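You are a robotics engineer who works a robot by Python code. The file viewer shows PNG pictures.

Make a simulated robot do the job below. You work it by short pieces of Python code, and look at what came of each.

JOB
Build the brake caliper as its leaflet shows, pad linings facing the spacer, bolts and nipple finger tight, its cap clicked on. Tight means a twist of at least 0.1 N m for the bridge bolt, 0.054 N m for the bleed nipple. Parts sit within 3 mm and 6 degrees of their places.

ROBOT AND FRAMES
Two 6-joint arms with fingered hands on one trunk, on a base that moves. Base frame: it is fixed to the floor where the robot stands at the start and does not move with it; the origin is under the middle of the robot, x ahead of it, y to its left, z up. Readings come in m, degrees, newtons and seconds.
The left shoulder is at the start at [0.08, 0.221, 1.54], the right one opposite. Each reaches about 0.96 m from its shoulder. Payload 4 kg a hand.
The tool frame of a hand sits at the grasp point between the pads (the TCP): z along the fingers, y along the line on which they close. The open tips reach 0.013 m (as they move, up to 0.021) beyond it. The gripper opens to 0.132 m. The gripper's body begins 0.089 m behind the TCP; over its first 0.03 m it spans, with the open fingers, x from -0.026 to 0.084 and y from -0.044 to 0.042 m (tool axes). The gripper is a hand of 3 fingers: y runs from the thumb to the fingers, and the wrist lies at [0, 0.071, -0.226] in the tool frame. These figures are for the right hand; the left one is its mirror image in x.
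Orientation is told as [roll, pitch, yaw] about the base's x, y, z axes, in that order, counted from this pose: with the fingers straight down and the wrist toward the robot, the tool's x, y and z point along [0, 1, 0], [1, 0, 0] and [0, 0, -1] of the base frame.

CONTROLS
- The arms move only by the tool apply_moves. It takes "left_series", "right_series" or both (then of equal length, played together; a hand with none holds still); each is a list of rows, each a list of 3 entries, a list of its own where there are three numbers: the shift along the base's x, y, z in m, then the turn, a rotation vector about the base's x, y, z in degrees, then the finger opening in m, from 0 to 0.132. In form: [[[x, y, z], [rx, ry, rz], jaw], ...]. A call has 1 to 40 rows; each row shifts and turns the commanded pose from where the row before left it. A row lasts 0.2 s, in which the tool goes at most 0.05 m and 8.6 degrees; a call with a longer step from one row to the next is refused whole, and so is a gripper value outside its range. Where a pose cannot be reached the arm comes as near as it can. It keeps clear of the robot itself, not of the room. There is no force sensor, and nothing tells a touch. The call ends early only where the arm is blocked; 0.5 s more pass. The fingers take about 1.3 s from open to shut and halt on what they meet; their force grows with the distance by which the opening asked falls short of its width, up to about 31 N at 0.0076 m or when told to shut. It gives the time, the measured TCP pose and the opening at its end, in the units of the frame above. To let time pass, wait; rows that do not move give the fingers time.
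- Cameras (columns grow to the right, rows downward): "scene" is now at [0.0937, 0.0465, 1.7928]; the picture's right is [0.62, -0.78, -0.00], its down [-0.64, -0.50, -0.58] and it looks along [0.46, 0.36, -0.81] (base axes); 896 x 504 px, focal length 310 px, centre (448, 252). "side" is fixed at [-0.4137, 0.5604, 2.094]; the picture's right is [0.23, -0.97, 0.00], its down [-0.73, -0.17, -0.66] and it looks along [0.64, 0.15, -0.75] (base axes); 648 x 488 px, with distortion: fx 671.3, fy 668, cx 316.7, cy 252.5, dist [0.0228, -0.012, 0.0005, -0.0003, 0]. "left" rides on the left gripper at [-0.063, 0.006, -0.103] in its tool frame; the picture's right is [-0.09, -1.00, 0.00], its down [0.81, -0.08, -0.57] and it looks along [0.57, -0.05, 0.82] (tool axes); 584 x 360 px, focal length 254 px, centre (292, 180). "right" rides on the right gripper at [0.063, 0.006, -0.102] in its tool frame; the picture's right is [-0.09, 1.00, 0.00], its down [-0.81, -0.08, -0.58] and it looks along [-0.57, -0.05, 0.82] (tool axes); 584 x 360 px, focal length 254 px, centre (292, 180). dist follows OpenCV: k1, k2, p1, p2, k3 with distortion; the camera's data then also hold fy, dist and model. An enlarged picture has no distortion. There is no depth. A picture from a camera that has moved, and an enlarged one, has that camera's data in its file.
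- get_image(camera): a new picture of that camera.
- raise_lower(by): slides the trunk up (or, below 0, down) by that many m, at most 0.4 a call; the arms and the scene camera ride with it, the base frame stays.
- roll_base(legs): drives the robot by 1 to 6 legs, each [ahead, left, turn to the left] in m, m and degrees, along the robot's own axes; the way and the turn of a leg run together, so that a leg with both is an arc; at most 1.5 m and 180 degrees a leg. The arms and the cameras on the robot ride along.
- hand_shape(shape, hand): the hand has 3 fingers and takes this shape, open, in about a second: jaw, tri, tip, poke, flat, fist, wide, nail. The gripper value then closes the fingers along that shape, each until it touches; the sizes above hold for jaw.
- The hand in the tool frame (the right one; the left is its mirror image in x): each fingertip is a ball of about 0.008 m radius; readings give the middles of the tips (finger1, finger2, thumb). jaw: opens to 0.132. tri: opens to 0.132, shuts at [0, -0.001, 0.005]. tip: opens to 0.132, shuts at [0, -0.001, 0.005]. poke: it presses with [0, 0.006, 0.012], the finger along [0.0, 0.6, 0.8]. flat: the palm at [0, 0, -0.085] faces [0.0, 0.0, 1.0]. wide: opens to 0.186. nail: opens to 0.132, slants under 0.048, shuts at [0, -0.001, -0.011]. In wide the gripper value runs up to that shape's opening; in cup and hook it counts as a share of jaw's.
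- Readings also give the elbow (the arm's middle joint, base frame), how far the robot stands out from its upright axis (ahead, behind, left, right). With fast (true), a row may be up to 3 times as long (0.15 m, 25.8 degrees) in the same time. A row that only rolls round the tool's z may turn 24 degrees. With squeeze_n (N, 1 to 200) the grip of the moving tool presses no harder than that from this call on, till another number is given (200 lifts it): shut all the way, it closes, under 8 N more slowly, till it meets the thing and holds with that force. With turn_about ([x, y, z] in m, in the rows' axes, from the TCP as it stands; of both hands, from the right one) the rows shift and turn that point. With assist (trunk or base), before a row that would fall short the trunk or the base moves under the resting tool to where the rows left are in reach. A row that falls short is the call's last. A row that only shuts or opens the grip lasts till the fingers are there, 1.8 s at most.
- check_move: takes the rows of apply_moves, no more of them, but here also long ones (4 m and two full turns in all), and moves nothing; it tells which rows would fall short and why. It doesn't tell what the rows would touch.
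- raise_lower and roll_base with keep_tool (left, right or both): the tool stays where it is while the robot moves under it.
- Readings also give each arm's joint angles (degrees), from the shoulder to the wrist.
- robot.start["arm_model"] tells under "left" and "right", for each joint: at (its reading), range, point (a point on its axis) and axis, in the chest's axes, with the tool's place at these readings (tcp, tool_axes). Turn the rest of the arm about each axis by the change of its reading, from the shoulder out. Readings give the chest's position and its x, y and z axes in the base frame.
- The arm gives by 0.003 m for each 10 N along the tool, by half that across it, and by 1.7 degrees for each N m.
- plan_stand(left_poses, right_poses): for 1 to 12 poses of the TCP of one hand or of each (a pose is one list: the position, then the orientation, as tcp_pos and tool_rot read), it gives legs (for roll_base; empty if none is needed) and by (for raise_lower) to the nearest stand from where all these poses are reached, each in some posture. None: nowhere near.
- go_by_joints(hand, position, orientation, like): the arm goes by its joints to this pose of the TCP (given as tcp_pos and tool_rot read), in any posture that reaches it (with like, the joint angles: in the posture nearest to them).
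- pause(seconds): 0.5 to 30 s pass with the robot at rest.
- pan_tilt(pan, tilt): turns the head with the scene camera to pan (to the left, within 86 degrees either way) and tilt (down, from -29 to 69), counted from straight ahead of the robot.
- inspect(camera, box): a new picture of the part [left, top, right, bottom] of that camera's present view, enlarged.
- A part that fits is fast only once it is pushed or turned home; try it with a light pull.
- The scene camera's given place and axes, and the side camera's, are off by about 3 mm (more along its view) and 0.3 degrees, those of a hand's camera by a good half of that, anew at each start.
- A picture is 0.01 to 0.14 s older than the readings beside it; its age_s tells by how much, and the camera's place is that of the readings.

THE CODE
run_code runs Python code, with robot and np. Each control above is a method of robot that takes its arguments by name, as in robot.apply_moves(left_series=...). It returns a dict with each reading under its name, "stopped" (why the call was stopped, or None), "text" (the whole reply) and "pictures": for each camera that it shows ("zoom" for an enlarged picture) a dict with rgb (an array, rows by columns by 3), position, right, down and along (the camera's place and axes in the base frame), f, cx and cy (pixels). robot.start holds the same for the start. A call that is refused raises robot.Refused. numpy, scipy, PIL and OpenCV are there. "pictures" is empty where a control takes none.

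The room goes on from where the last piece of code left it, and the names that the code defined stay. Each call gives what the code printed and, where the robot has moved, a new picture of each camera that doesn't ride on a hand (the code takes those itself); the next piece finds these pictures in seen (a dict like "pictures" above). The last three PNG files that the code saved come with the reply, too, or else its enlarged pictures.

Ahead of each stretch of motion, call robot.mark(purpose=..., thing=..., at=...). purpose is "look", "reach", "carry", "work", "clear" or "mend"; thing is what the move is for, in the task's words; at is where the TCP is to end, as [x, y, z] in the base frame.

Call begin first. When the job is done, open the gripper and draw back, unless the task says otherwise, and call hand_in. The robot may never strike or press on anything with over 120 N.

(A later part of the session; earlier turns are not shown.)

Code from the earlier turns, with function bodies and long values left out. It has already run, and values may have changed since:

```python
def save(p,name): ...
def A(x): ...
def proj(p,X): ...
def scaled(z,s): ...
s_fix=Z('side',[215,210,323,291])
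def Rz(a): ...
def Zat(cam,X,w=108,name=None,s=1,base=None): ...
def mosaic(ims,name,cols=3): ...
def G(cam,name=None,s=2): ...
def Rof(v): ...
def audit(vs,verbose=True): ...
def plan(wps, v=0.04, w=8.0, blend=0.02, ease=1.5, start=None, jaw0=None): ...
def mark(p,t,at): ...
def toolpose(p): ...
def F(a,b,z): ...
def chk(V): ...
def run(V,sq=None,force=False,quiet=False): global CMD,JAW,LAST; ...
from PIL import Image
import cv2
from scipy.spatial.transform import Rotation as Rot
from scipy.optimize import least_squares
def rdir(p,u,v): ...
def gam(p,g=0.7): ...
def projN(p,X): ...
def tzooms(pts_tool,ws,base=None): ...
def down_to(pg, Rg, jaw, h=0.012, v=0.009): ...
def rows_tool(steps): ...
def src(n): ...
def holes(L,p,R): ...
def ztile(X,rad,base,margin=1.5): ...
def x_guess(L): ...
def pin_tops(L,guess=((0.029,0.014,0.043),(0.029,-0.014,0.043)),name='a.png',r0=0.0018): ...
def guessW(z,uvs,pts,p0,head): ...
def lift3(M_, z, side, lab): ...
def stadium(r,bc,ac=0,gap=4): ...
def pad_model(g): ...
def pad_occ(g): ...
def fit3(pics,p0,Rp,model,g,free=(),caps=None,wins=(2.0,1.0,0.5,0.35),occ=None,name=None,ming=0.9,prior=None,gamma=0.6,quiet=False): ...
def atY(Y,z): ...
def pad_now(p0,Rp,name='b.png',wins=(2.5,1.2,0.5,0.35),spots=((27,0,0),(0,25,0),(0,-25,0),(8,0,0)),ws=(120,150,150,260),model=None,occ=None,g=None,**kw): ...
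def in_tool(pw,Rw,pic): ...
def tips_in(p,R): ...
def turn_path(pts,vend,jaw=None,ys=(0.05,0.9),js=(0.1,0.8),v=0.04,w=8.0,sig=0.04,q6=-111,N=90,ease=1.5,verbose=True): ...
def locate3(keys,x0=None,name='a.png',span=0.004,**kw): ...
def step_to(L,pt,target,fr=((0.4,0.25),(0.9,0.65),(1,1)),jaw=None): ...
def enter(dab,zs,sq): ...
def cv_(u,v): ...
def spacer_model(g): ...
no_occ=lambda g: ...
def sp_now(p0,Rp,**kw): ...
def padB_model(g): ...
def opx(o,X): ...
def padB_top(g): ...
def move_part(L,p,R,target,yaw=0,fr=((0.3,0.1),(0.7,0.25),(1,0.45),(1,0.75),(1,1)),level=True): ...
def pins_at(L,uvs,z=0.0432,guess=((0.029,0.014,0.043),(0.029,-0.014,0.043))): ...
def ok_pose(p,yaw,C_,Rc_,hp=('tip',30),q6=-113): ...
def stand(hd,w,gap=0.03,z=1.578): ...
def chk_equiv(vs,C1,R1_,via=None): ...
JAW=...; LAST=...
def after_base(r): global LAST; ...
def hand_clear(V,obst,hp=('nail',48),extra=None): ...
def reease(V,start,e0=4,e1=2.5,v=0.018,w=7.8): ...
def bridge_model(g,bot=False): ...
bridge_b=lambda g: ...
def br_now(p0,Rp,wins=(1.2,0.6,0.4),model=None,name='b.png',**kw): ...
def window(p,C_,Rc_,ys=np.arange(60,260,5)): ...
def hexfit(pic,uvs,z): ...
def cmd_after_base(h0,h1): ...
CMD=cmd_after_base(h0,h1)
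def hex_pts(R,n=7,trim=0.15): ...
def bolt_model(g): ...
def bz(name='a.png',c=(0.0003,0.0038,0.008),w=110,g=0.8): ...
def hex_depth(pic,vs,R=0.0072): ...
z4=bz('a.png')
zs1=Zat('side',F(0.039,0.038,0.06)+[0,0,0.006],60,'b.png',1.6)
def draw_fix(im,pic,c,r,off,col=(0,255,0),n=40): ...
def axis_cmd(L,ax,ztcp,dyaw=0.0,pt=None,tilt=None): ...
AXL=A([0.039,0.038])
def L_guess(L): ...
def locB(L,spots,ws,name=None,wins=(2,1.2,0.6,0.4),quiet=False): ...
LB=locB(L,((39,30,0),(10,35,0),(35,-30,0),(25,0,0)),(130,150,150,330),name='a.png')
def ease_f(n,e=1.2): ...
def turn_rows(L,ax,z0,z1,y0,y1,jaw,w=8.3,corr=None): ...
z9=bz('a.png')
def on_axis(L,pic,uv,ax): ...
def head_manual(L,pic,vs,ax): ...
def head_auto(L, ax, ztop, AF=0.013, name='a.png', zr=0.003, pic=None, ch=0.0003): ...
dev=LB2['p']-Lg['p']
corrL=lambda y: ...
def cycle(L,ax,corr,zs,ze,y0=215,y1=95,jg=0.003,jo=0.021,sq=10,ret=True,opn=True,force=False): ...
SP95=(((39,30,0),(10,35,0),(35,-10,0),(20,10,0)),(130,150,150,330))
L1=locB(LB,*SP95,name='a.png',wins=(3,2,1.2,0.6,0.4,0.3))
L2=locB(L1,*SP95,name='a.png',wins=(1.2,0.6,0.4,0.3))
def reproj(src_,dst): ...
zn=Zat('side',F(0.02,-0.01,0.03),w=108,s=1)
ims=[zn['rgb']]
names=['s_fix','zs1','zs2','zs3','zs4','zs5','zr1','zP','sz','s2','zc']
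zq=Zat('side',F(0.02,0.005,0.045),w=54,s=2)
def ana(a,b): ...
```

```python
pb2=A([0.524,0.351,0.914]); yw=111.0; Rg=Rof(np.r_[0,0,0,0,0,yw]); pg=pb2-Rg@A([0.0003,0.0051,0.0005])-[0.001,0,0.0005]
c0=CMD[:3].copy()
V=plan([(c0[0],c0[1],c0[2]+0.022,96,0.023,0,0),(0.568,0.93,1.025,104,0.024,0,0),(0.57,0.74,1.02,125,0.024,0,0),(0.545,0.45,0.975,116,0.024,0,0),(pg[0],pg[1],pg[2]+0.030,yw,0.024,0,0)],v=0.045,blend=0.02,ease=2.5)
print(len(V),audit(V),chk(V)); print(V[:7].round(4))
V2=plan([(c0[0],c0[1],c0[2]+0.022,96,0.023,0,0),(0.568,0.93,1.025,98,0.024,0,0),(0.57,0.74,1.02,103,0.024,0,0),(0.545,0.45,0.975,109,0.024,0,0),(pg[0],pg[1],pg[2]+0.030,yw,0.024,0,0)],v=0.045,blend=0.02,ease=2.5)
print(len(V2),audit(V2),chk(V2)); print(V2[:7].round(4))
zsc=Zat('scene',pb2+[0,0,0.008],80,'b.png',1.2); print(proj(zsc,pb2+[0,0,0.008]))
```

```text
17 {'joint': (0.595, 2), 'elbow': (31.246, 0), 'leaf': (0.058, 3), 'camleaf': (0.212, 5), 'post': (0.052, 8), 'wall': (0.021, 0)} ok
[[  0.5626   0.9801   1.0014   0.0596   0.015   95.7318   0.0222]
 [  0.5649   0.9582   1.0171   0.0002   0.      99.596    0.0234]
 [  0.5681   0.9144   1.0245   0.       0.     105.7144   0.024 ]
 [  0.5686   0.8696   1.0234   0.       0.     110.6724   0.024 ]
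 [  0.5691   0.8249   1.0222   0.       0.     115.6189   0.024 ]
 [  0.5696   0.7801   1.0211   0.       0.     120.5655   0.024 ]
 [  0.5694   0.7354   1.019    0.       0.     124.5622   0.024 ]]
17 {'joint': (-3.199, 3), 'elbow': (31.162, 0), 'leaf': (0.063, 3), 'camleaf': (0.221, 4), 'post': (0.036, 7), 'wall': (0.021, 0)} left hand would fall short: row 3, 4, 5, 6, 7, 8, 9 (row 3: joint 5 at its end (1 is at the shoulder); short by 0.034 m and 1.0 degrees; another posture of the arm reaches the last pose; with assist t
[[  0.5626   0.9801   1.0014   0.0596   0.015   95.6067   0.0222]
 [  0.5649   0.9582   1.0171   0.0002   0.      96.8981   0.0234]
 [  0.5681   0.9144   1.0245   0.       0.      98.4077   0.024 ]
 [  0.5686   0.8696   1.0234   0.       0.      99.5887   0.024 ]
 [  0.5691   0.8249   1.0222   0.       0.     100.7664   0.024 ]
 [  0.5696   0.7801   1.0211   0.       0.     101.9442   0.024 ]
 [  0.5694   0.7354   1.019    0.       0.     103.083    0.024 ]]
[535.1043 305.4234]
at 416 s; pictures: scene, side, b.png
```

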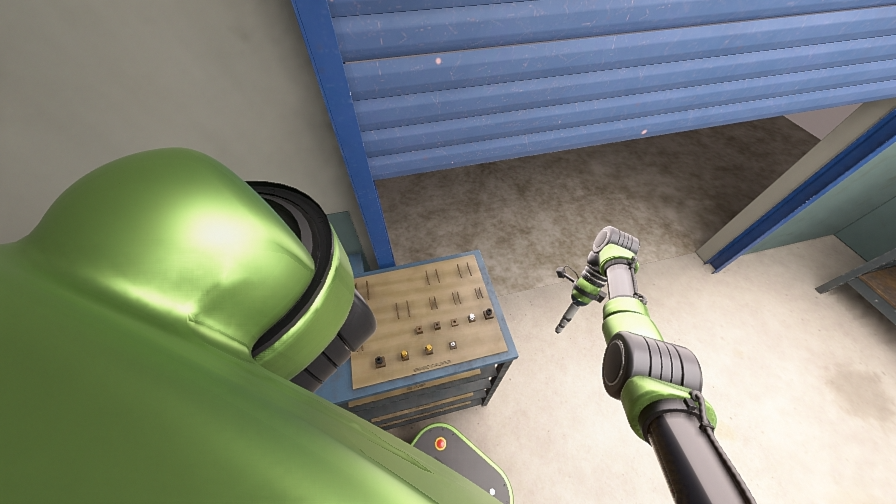

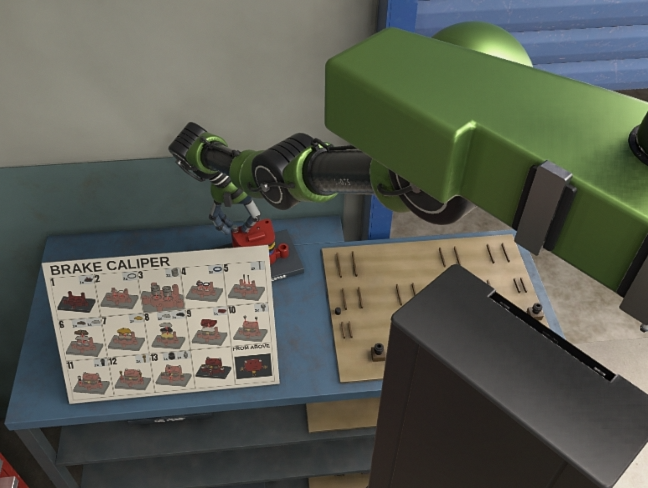

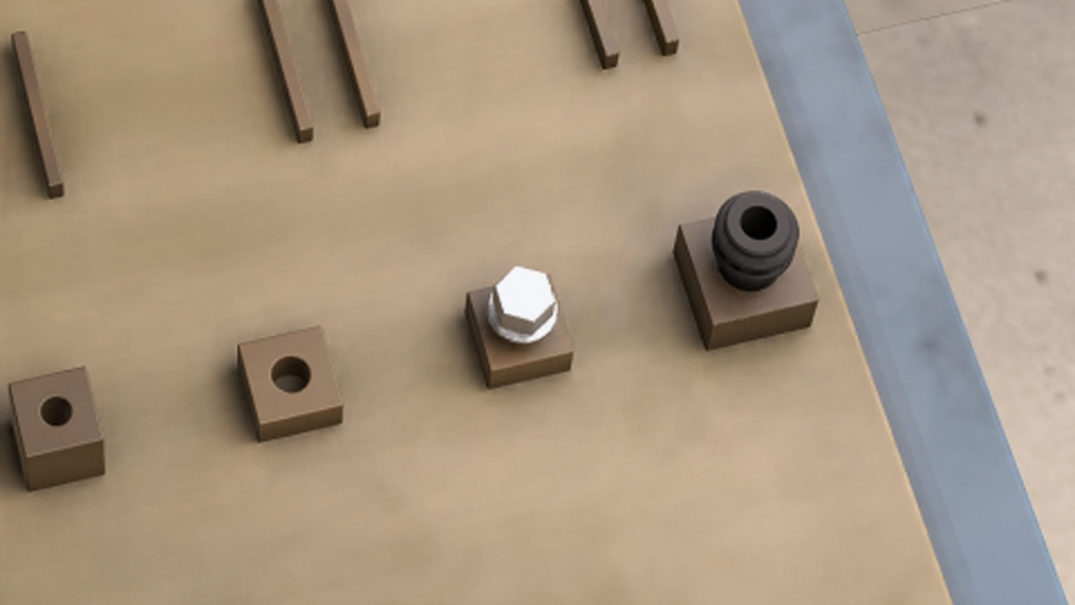

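```python
V0=np.array([np.r_[c0+[0,0,z],0.05,0.01,yw_,0.023] for z,yw_ in ((0.006,95.2),(0.018,95.8))])
V1=plan([(0.565,0.965,1.021,99,0.024,0,0),(0.568,0.92,1.027,106,0.024,0,0),(0.57,0.74,1.02,125,0.024,0,0),(0.545,0.45,0.975,116,0.024,0,0),(pg[0],pg[1],pg[2]+0.030,yw,0.024,0,0)],v=0.045,blend=0.02,ease=2.5,start=V0[-1,:6],jaw0=0.023)
V=np.vstack([V0,V1]); print(len(V),audit(V),chk(V)); print(V[:6].round(4))
try: print(hand_clear([np.r_[pg,0,0,yw]],{'sl2':(A([0.542,0.297]),0.922,0.01)},('jaw',24)))
except Exception as e: print('hc',e)
mark('reach','bridge bolt',pg)
r=run(V,sq=8); print(LAST['left_fingertips'])
zbt=scaled(tzooms([A([0.0003,0.005,0.034])],[98])[0],2); save(gam(zbt,0.8),'a.png')
```

```text
19 {'joint': (0.888, 4), 'elbow': (26.376, 0), 'leaf': (0.058, 5), 'camleaf': (0.213, 7), 'post': (0.051, 9), 'wall': (0.021, 1)} ok
[[  0.5624   0.9812   0.9947   0.05     0.01    95.2      0.023 ]
 [  0.5624   0.9812   1.0067   0.05     0.01    95.8      0.023 ]
 [  0.5639   0.9715   1.0145   0.0232   0.0046  97.6688   0.0235]
 [  0.5663   0.9453   1.0236   0.0002   0.     102.0553   0.024 ]
 [  0.5682   0.9017   1.0263   0.       0.     107.92     0.024 ]
 [  0.5687   0.858    1.0246   0.       0.     112.5464   0.024 ]]
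{'sl2': (0.0099, 0)}
t 421.2 stop None | tcp [0.5255 0.3463 0.9453] tilt [-0.13  0.06] yaw 110.9 | meas-cmd mm [ 0.4 -0.   1.3] [-0.13  0.06 -0.1 ] | open 0.0241 trunk 1.5792
[[-0.0119, 0.0192, 0.0049], [0.0118, 0.02, 0.0062], [0.0008, -0.0208, 0.0037]]
at 421 s; pictures: scene, side, a.png
```

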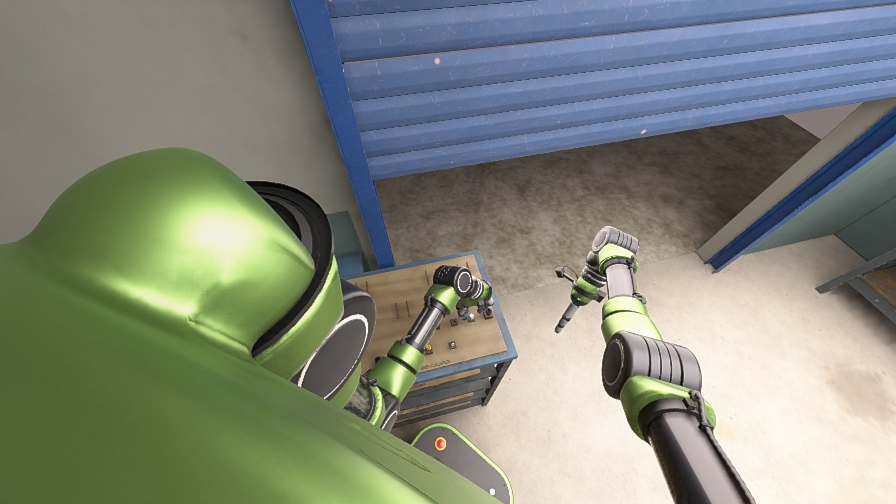

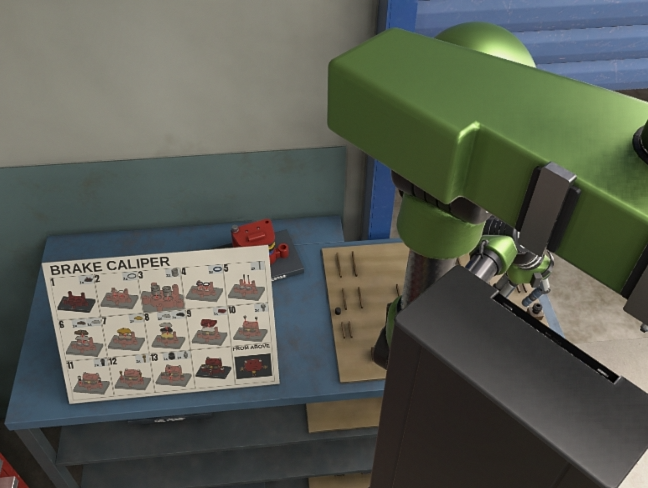

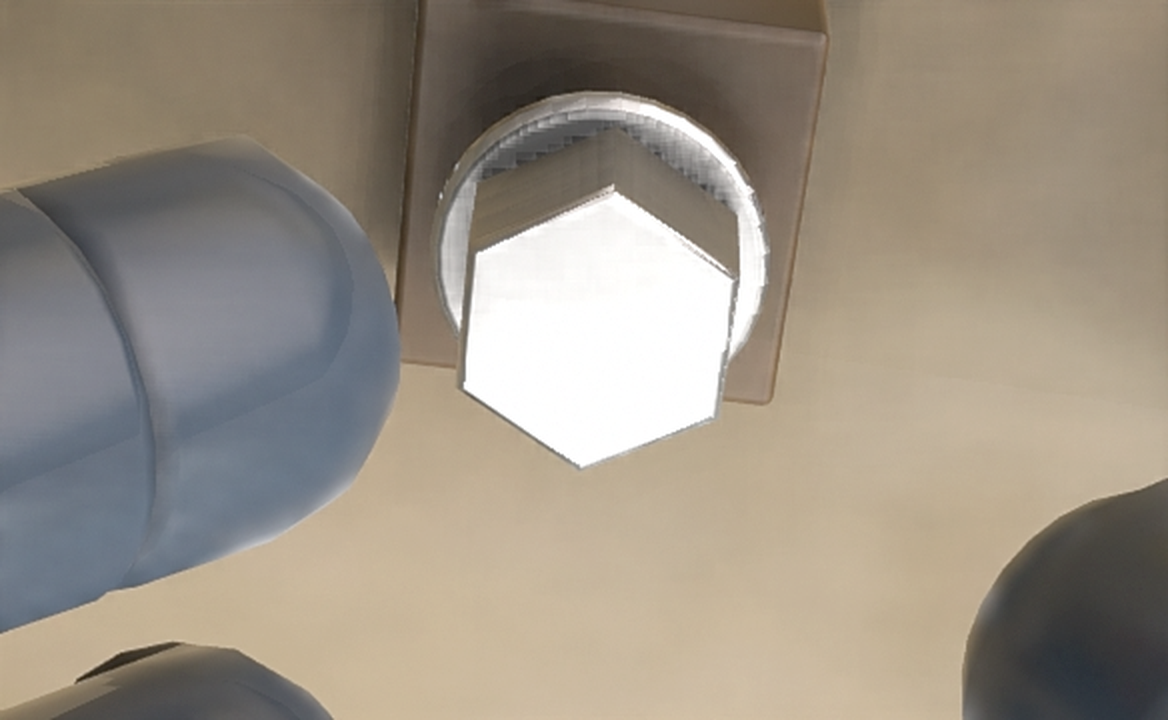

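```python
vs=[(613,190),(733,278),(716,419),(581,466),(462,388),(474,252)]
c,a0=hex_depth(zbt,vs)
zbt_prev=zbt; vs_prev=vs; cmd_prev=CMD.copy(); pT_prev,RT_prev=toolpose(G('left'))
ptg=A([0.0002,0.0050,0.0003])
d=Rof(CMD)@(c-ptg-[0,0,0.009]); dy=-(a0-30); print(d,dy)
V=down_to(CMD[:3]+d,Rz(dy)@Rof(CMD),0.021,h=0.010,v=0.010); print(V.round(4))
r=run(V,sq=8); print(LAST['left_fingertips'])
z1=bz('a.png',c=(0.0003,0.0045,0.014),w=100)
```

```text
top [-2.33  4.73 31.39] flat 31.6
[ 0.0025  0.0007 -0.0221] -1.5743846483103212
[[  0.5258   0.3465   0.9408   0.       0.     110.5815   0.0232]
 [  0.5273   0.3469   0.9331   0.       0.     109.5766   0.0213]
 [  0.5276   0.347    0.9252   0.       0.     109.4256   0.021 ]
 [  0.5276   0.347    0.9219   0.       0.     109.4256   0.021 ]]
t 422.4 stop None | tcp [0.5274 0.3473 0.9235] tilt [0.12 0.26] yaw 109.4 | meas-cmd mm [-0.2  0.3  1.6] [ 0.12  0.26 -0.03] | open 0.0207 trunk 1.5792
[[-0.0117, 0.0187, 0.0054], [0.0122, 0.0185, 0.0052], [0.0007, -0.0204, 0.0046]]
at 422 s; pictures: scene, side, a.png
```

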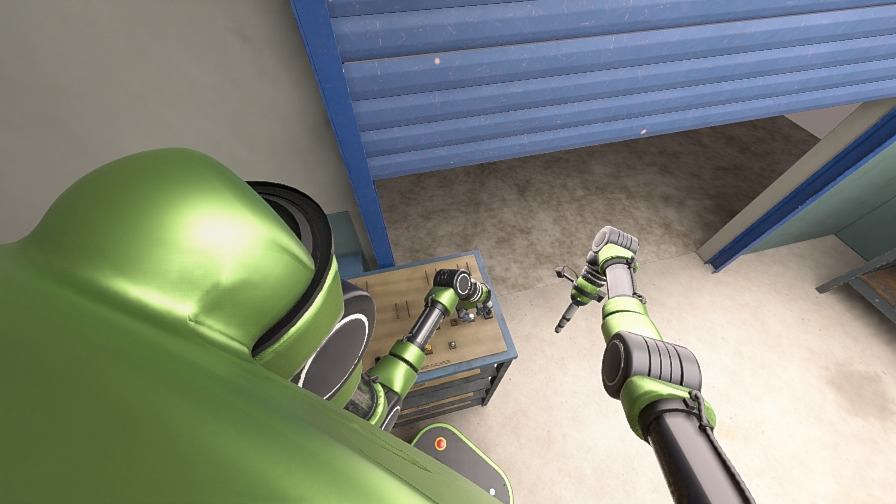

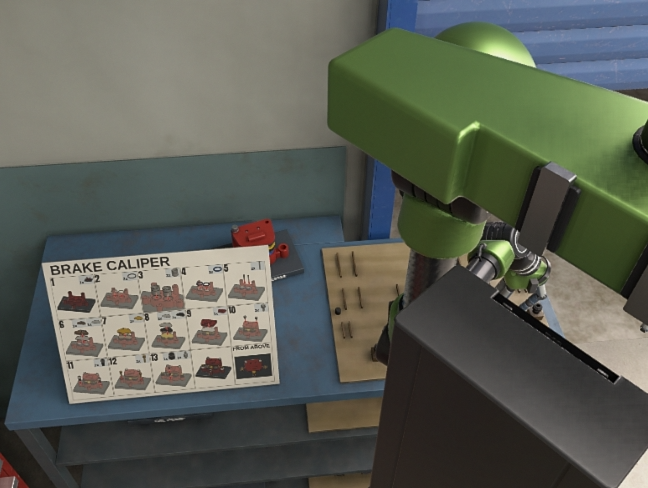

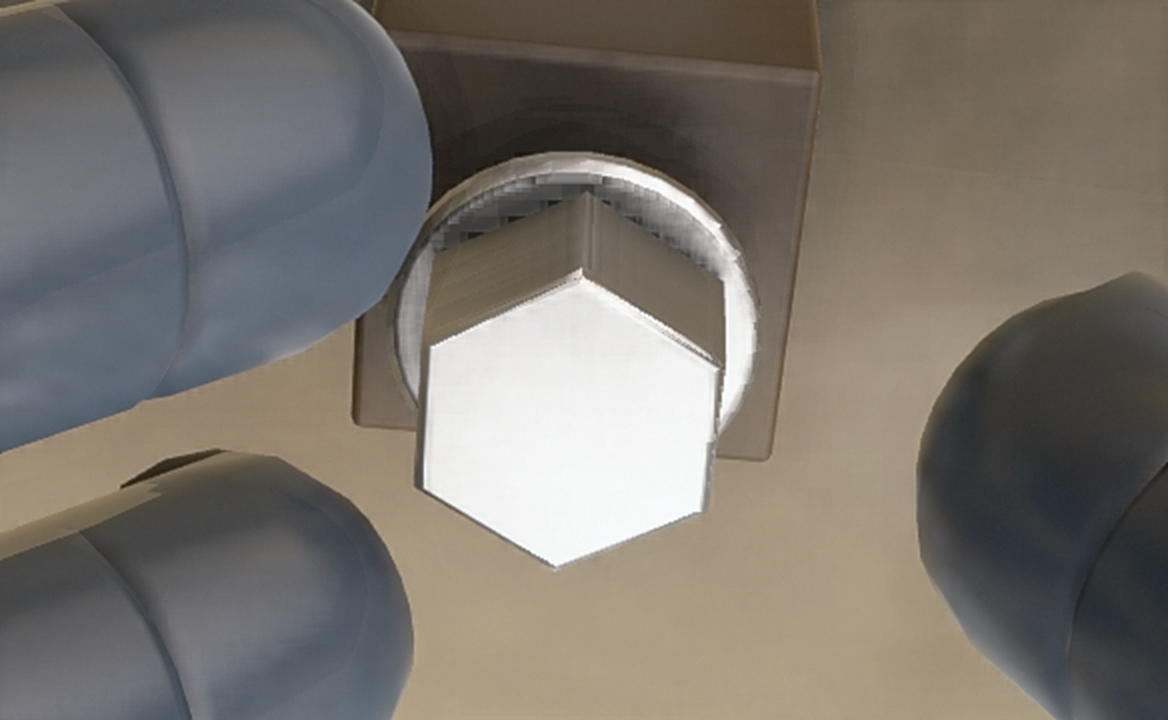

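```python
vs=[(581,276),(716,369),(703,511),(556,565),(424,486),(430,347)]
c,a0=hex_depth(z1,vs)
pT,RT=toolpose(G('left'))
for z_ in (0.007,0.008,0.009,0.010,0.011):
    c2,R2,_=hexfit(z1,vs,z_); c1,R1,_=hexfit(zbt_prev,vs_prev,z_+0.0219); print(z_,(c2*1000).round(2),round(R2*1000,3),'prev',round(R1*1000,3),(RT.T@(pT_prev+RT_prev@c1-pT)*1000).round(2),(pT+RT@c2).round(4))
print(hexfit(z9,[(568,282),(703,357),(702,489),(566,550),(430,482),(430,350)],0.0008))
```

```text
top [ 1.61  5.14 10.18] flat 30.1
0.007 [-0.21  5.17  7.  ] 6.998 prev 7.066 [1.56 5.19 6.86] [0.5284 0.3524 0.9163]
0.008 [0.37 5.16 8.  ] 7.061 prev 7.12 [2.02 5.17 7.86] [0.5279 0.3522 0.9153]
0.009 [0.94 5.15 9.  ] 7.125 prev 7.174 [2.47 5.15 8.87] [0.5273 0.352  0.9143]
0.01 [ 1.51  5.14 10.  ] 7.189 prev 7.227 [2.92 5.12 9.87] [0.5268 0.3518 0.9133]
0.011 [ 2.08  5.14 11.  ] 7.252 prev 7.281 [ 3.37  5.1  10.87] [0.5263 0.3516 0.9123]
(array([-0.0006,  0.0047,  0.0008]), np.float64(0.007002463263496764), np.float64(26.311740854129546))
at 422 s; pictures: none, as the robot has not moved
```

```python
c,_,_=hexfit(z1,vs,0.0089); d=Rof(CMD)@(c-ptg); print(d)
V=np.array([np.r_[CMD[:3]+d*A([f1,f1,f2]),CMD[3:],j] for f1,f2,j in ((0.6,0.3,0.021),(1,0.7,0.02),(1,1,0.018))])
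r=run(V,sq=8); print(LAST['left_fingertips'])
z1=bz('a.png')
```

```text
[-0.0007 -0.0001 -0.0086]
t 423.5 stop None | tcp [0.5285 0.3445 0.9141] tilt [0.03 0.22] yaw 109.3 | meas-cmd mm [ 1.6 -2.4  0.8] [ 0.03  0.22 -0.13] | open 0.0179 trunk 1.5792
[[-0.011, 0.0169, 0.005], [0.0122, 0.0169, 0.0055], [0.0, -0.0178, 0.0039]]
at 423 s; pictures: scene, side, a.png
```

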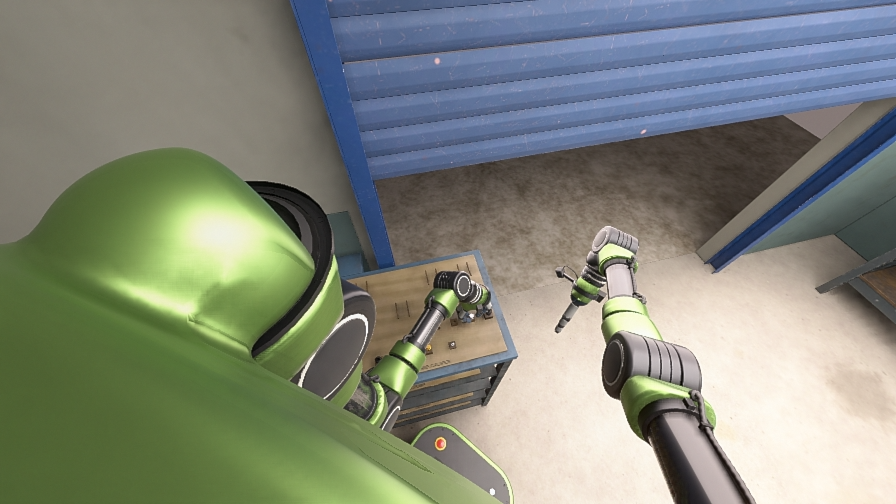

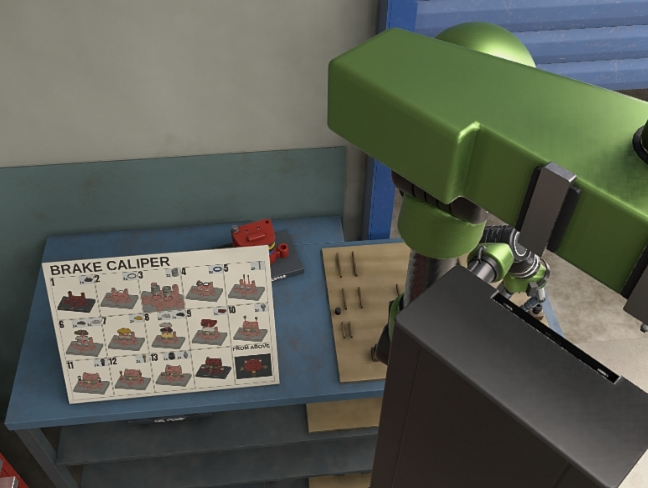

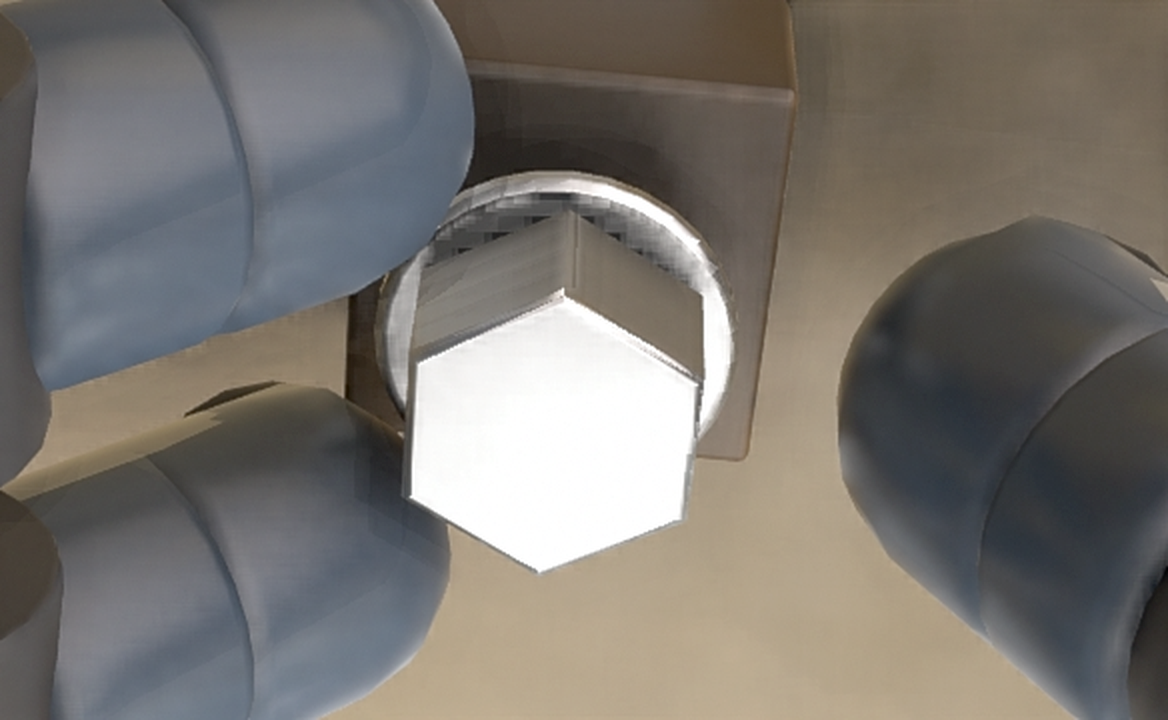

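```python
vs=[(564,295),(696,384),(681,518),(540,571),(410,495),(417,363)]
for z_ in (-0.001,0,0.001,0.002): print(z_,np.round(hexfit(z1,vs,z_)[0]*1000,2),round(hexfit(z1,vs,z_)[1]*1000,3),hexfit(z1,vs,z_)[2])
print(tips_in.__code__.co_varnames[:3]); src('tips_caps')
```

```text
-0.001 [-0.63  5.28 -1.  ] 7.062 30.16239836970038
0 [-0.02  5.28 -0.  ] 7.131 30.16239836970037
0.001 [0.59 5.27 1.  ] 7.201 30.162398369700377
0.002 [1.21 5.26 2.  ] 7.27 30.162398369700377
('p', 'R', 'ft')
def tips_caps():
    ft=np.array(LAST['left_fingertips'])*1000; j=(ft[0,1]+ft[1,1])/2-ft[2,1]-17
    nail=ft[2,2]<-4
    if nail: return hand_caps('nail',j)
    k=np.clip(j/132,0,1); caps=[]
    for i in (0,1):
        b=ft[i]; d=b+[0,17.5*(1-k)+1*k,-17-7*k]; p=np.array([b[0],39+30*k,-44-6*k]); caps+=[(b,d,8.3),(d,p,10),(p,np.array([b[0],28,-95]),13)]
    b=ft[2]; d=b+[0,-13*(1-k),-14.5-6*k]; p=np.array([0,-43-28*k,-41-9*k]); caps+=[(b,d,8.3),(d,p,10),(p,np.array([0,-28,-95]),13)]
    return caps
at 423 s; pictures: none, as the robot has not moved
```

```python
V=rows_tool([(0,0.15,0,0.012),(0,0.15,0,0.007),(0,0.15,0,0.002),(0,0.15,0,0.002)])
r=run(V,sq=9); print(LAST['left_fingertips'],LAST['left_opening'])
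z2=bz('a.png')
```

```text
t 425.0 stop None | tcp [0.5273 0.3466 0.9153] tilt [0.03 0.22] yaw 109.4 | meas-cmd mm [ 0.5 -0.5  2. ] [ 0.03  0.22 -0.03] | open 0.0113 trunk 1.5777
[[-0.0122, 0.0096, 0.002], [0.0114, 0.0094, 0.003], [-0.0001, -0.0091, 0.0004]] 0.0113
at 425 s; pictures: scene, side, a.png
```

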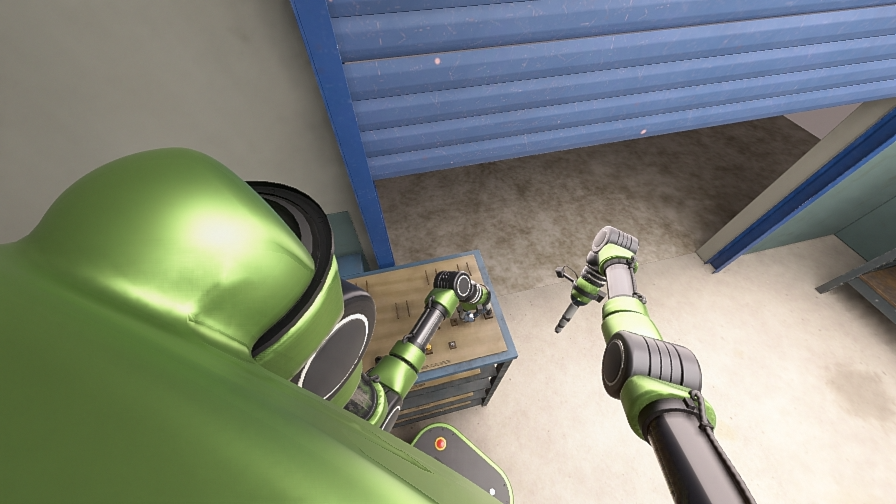

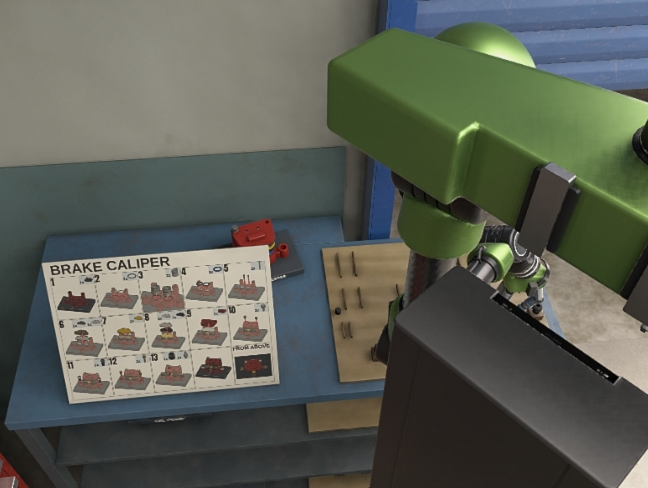

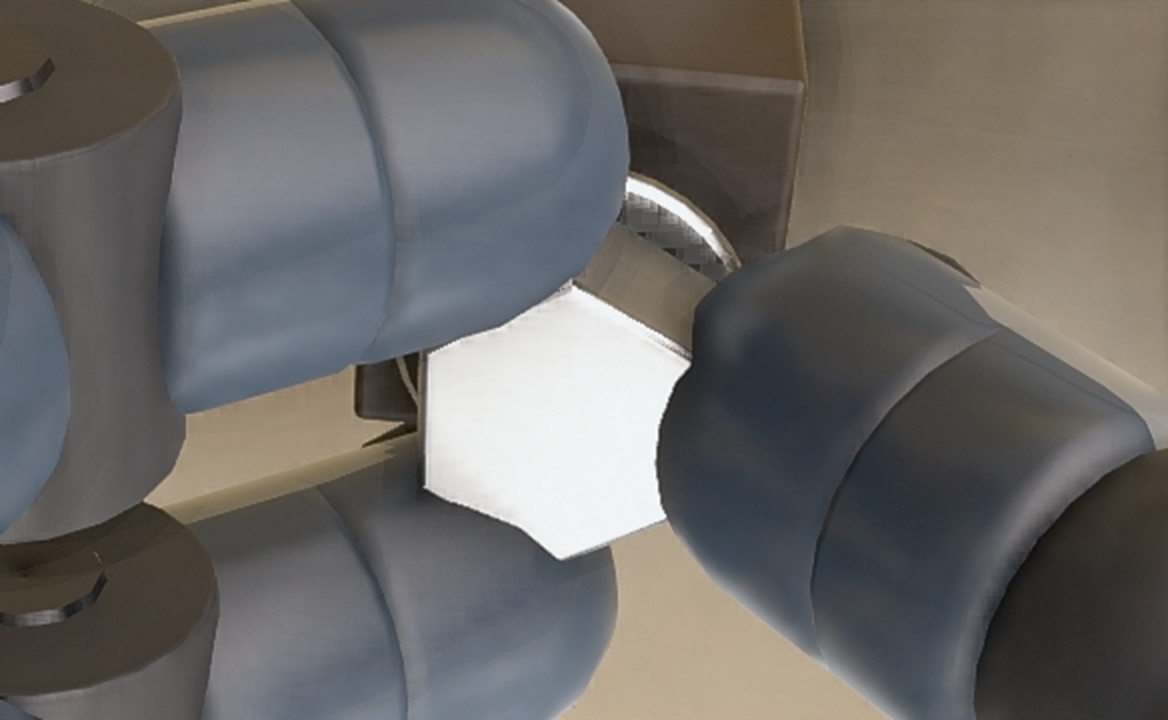

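```python
mark('carry','bridge bolt',F(0.039,-0.038,0.063))
V=np.array([np.r_[CMD[:3]+[0,0,z/1000],CMD[3:],JAW] for z in (2,6,12,20,28,33)])
r=run(V,sq=9); print(LAST['left_fingertips'],LAST['left_opening'])
z3=bz('a.png')
pT,RT=toolpose(G('left'))
zsc=Zat('scene',pT+RT@A([0,0.005,0.015])+[0,0,0.008],50,'b.png',1.2)
zsd=Zat('side',F(0.02,0.0,0.045),w=60,name='c.png',s=2)
```

```text
t 426.7 stop None | tcp [0.5277 0.3468 0.9476] tilt [-0.03  0.09] yaw 109.4 | meas-cmd mm [ 0.9 -0.3  1.3] [-0.03  0.09 -0.03] | open 0.0072 trunk 1.5777
[[-0.0122, 0.0088, 0.0043], [0.0112, 0.0081, 0.0042], [0.0002, -0.0072, 0.0016]] 0.0072
at 427 s; pictures: scene, side, a.png, b.png, c.png
```

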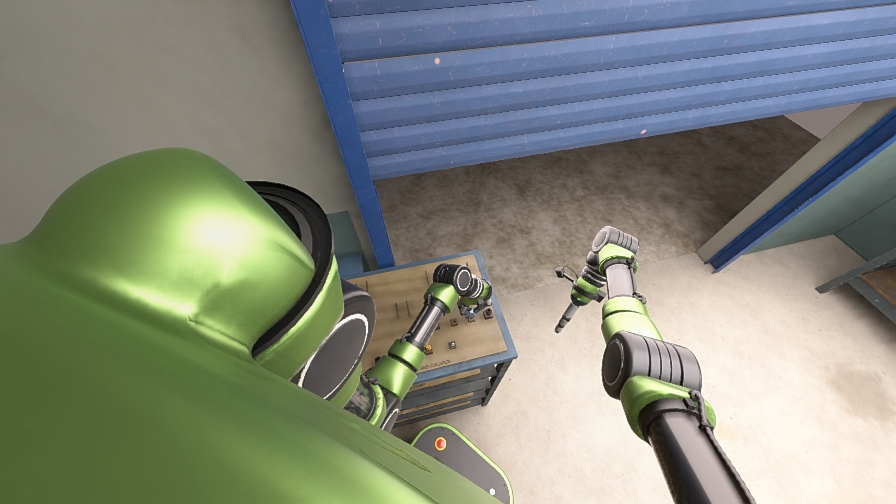

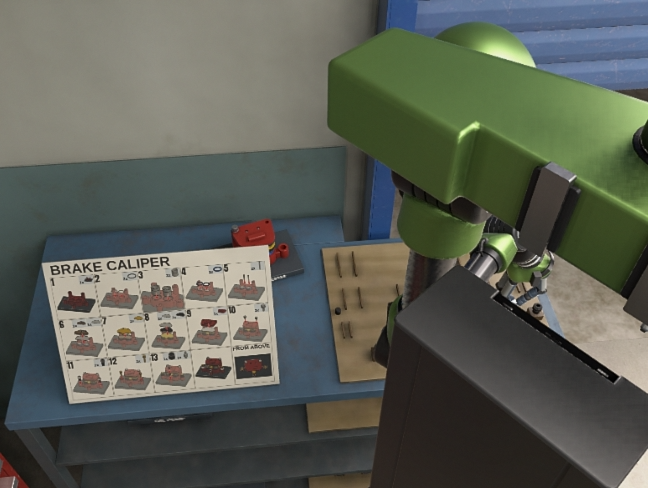

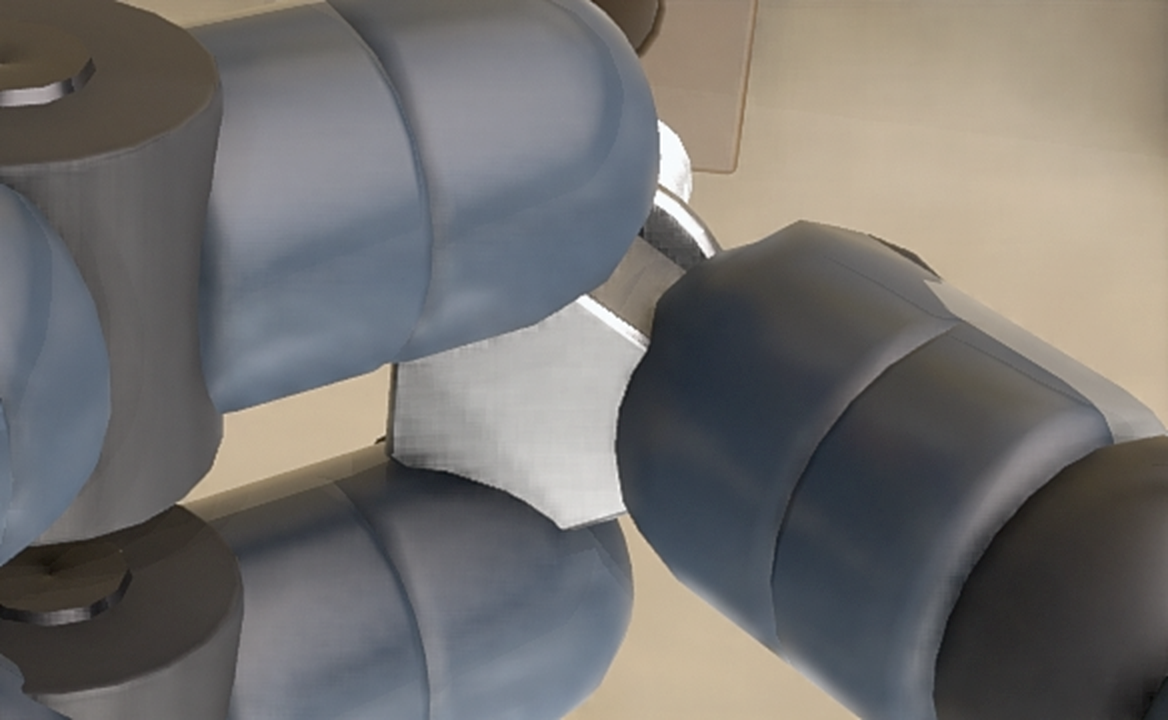

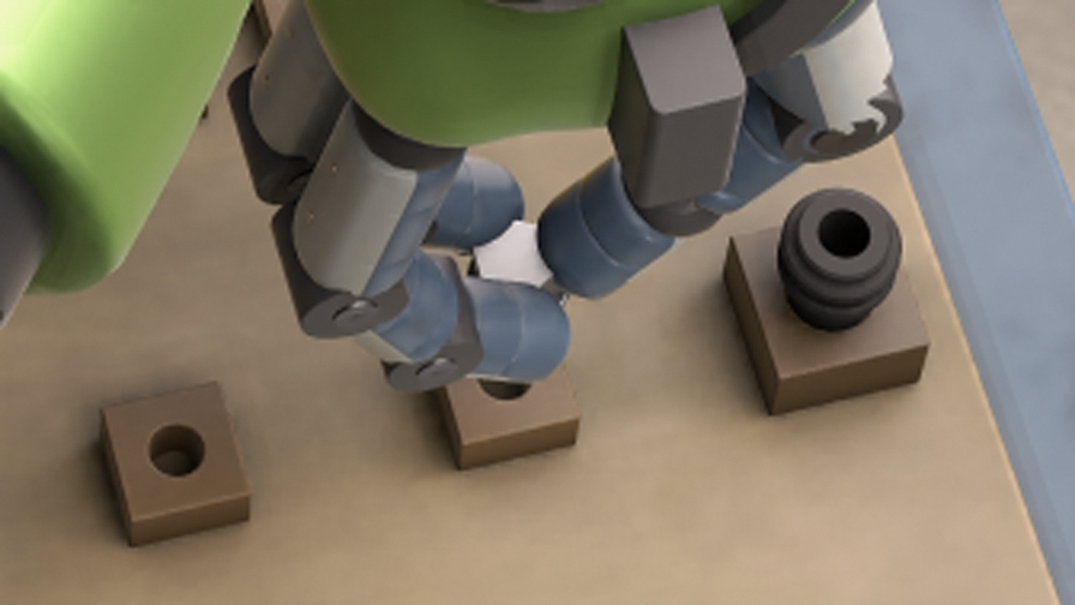

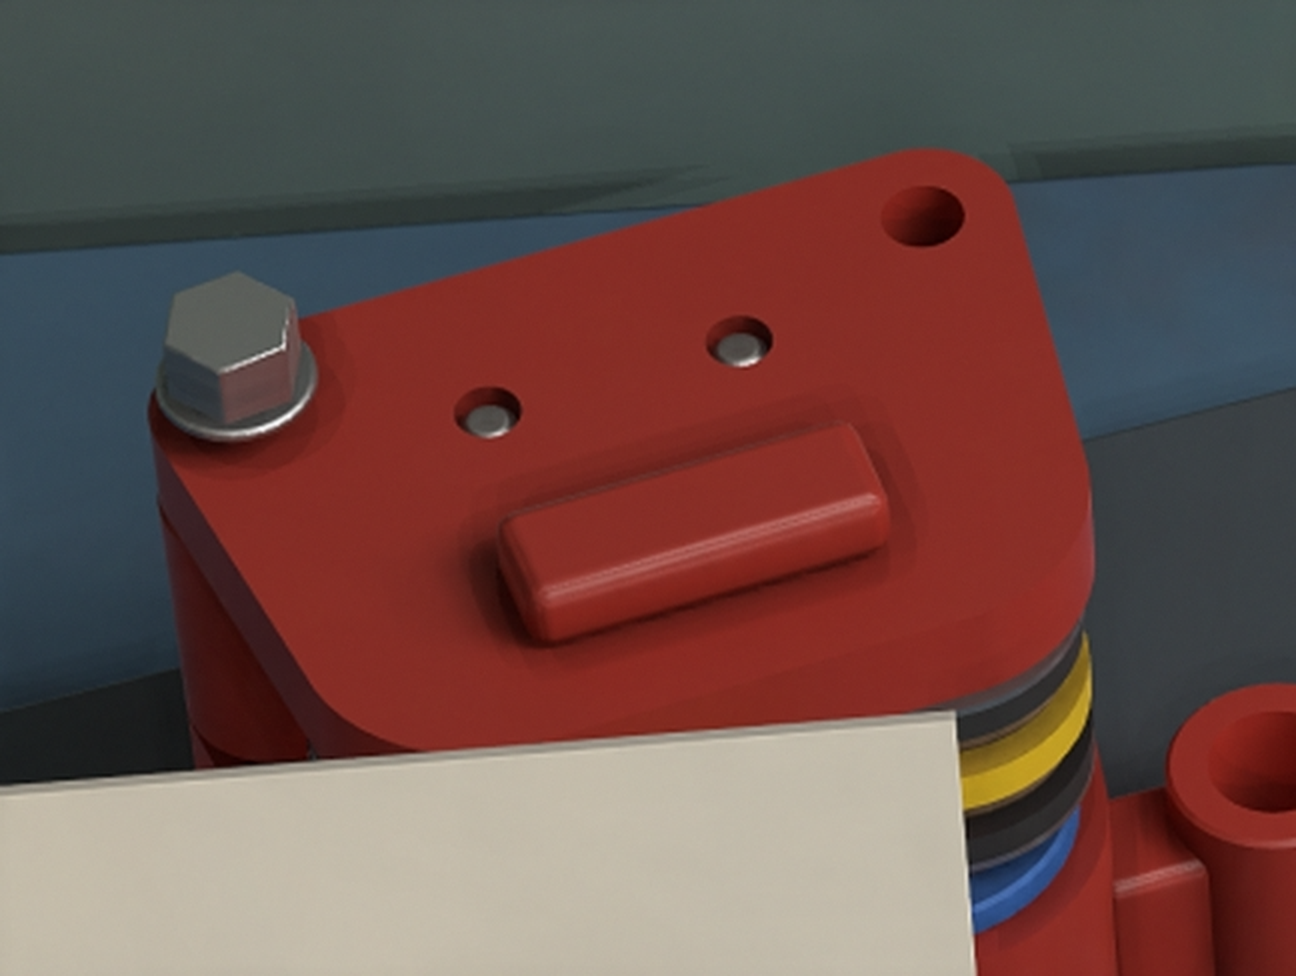

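```python
def bolt_pts(top,n,ang=30.,Lb=27.0):
    n=A(n)/np.linalg.norm(n); Rb=Rot.from_rotvec(np.cross([0,0,1.],n)).as_matrix()
    hx=[A([7.5*np.cos(np.radians(ang-30+60*k)),7.5*np.sin(np.radians(ang-30+60*k)),0]) for k in range(7)]
    P=[a+(b-a)*f+[0,0,z_] for z_ in (0.3,8) for a,b in zip(hx[:-1],hx[1:]) for f in np.linspace(0,1,8)]
    P+=[A([r_*np.cos(t),r_*np.sin(t),z_]) for r_,z_ in ((8.5,8.2),(4,Lb-0.7)) for t in np.linspace(0,2*np.pi,50)]
    return A(top)+np.array(P)@Rb.T/1000
def drawP(pic,P,name,g=0.8):
    im=gam(pic,g)['rgb'].copy()
    for u,v in projN(pic,P): cv2.circle(im,(int(round(u)),int(round(v))),2,(0,255,0),-1)
    Image.fromarray(im).save(name)
def fit_bolt(pic,obs,x0=(0,5.5,2,0,-10,30)):
    # obs: list of (kind,u,v): kind in hex top edge 'T', flange rim 'F', tip rim 'S'
    def res(x):
        n=A([np.tan(np.radians(x[3])),np.tan(np.radians(x[4])),1]); n/=np.linalg.norm(n); Rb=Rot.from_rotvec(np.cross([0,0,1.],n)).as_matrix(); out=[]
        o=Rb.T@(A(pic['position'])*1000-x[:3])
        for k,u,v in obs:
            d=Rb.T@rdir(pic,u,v); z_={'T':0.3,'F':8.3,'S':26.3,'B':8.0}[k]; X=o+d*(z_-o[2])/d[2]
            if k in 'TB': out.append(max(X[0]*np.cos(np.radians(x[5]+60*i))+X[1]*np.sin(np.radians(x[5]+60*i)) for i in range(6))-6.45)
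            else: out.append(np.hypot(*X[:2])-(8.5 if k=='F' else 4))
        return np.array(out)
    s=least_squares(res,x0); x=s.x; print('bolt',x.round(2),'res',res(x).round(2))
    return x[:3]/1000,A([np.tan(np.radians(x[3])),np.tan(np.radians(x[4])),1]),x[5]
obs=[('T',393,370),('T',389,445),('T',585,293),('T',640,336),('T',570,529),('T',620,515),('T',553,520),('F',665,187),('F',700,217),('F',720,250),('S',665,120),('S',685,145),('S',692,175),('B',645,237),('B',683,268)]
top,nb,an=fit_bolt(z3,obs); drawP(z3,bolt_pts(top,nb,an),'a.png')
```

```text
bolt [-0.94  6.38  1.13  0.74 -7.77 36.65] res [-0.1  -0.06 -0.46 -0.29  0.22  0.03 -0.43  0.34  0.37  0.21 -0.23 -0.08  0.06 -0.08  0.02]
at 427 s; pictures: a.png
```

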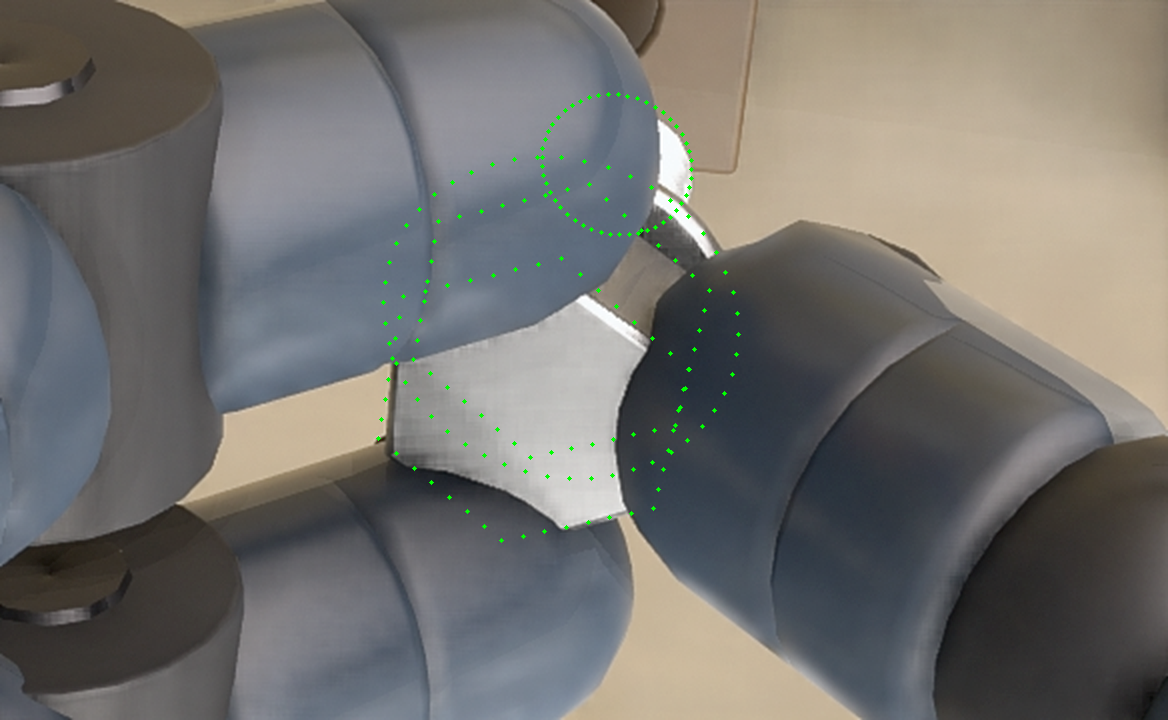

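```python
z3b=bz(None)
mosaic([gam(z4,0.8)['rgb'][60:660,300:880],gam(z3b,0.8)['rgb'][60:660,300:880]],'a.png',cols=2)
obs=[('T',394,370),('T',390,445),('T',585,293),('T',640,336),('T',570,529),('T',620,515),('F',665,187),('F',700,217),('F',720,250),('S',665,120),('S',685,145),('S',692,175),('B',645,237),('B',683,268)]
top,nb,an=fit_bolt(z3,obs); drawP(z3,bolt_pts(top,nb,an),'b.png')
b=G('left'); print(b['age_s'] if 'age_s' in b else '', robot.get_image(camera='left')['text'][:200])
```

```text
bolt [-0.99  6.19  0.67  0.5  -7.29 32.14] res [-0.   -0.11 -0.27 -0.35 -0.12 -0.09  0.38  0.36  0.15 -0.19 -0.06  0.06 -0.05 -0.14]
0.03 taken
at 427 s; pictures: a.png, b.png
```

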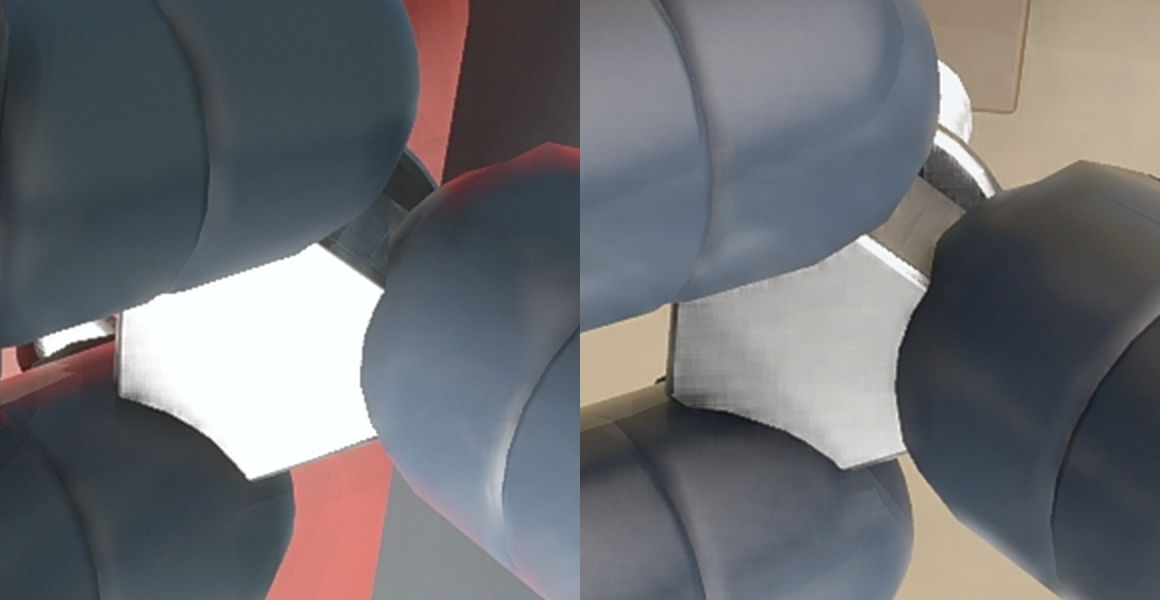

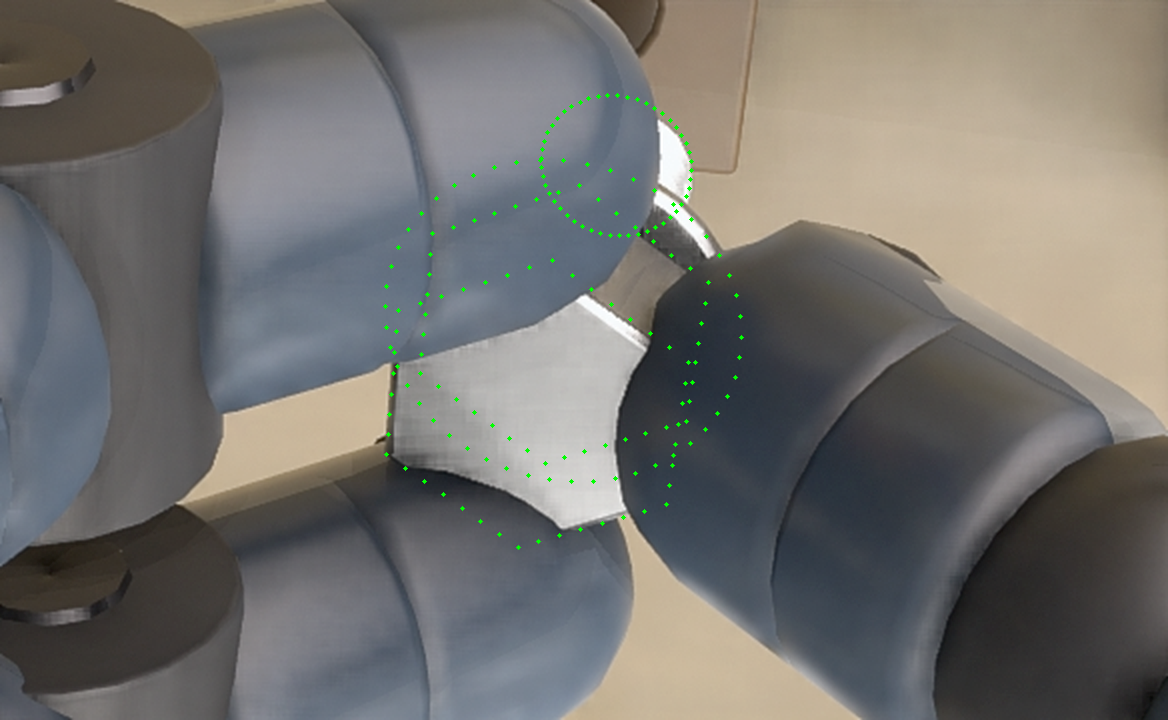

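```python
r=robot.pause(seconds=0.8); LAST=r; print(r['left_fingertips'],r['left_opening'],r['time'])
z3c=bz(None)
mosaic([gam(z3b,0.8)['rgb'][60:660,300:880],gam(z3c,0.8)['rgb'][60:660,300:880]],'a.png',cols=2)
```

```text
[[-0.0123, 0.0077, 0.004], [0.0112, 0.0081, 0.0042], [-0.0003, -0.0068, 0.0013]] 0.0063 427.5
at 428 s; pictures: scene, side, a.png
```

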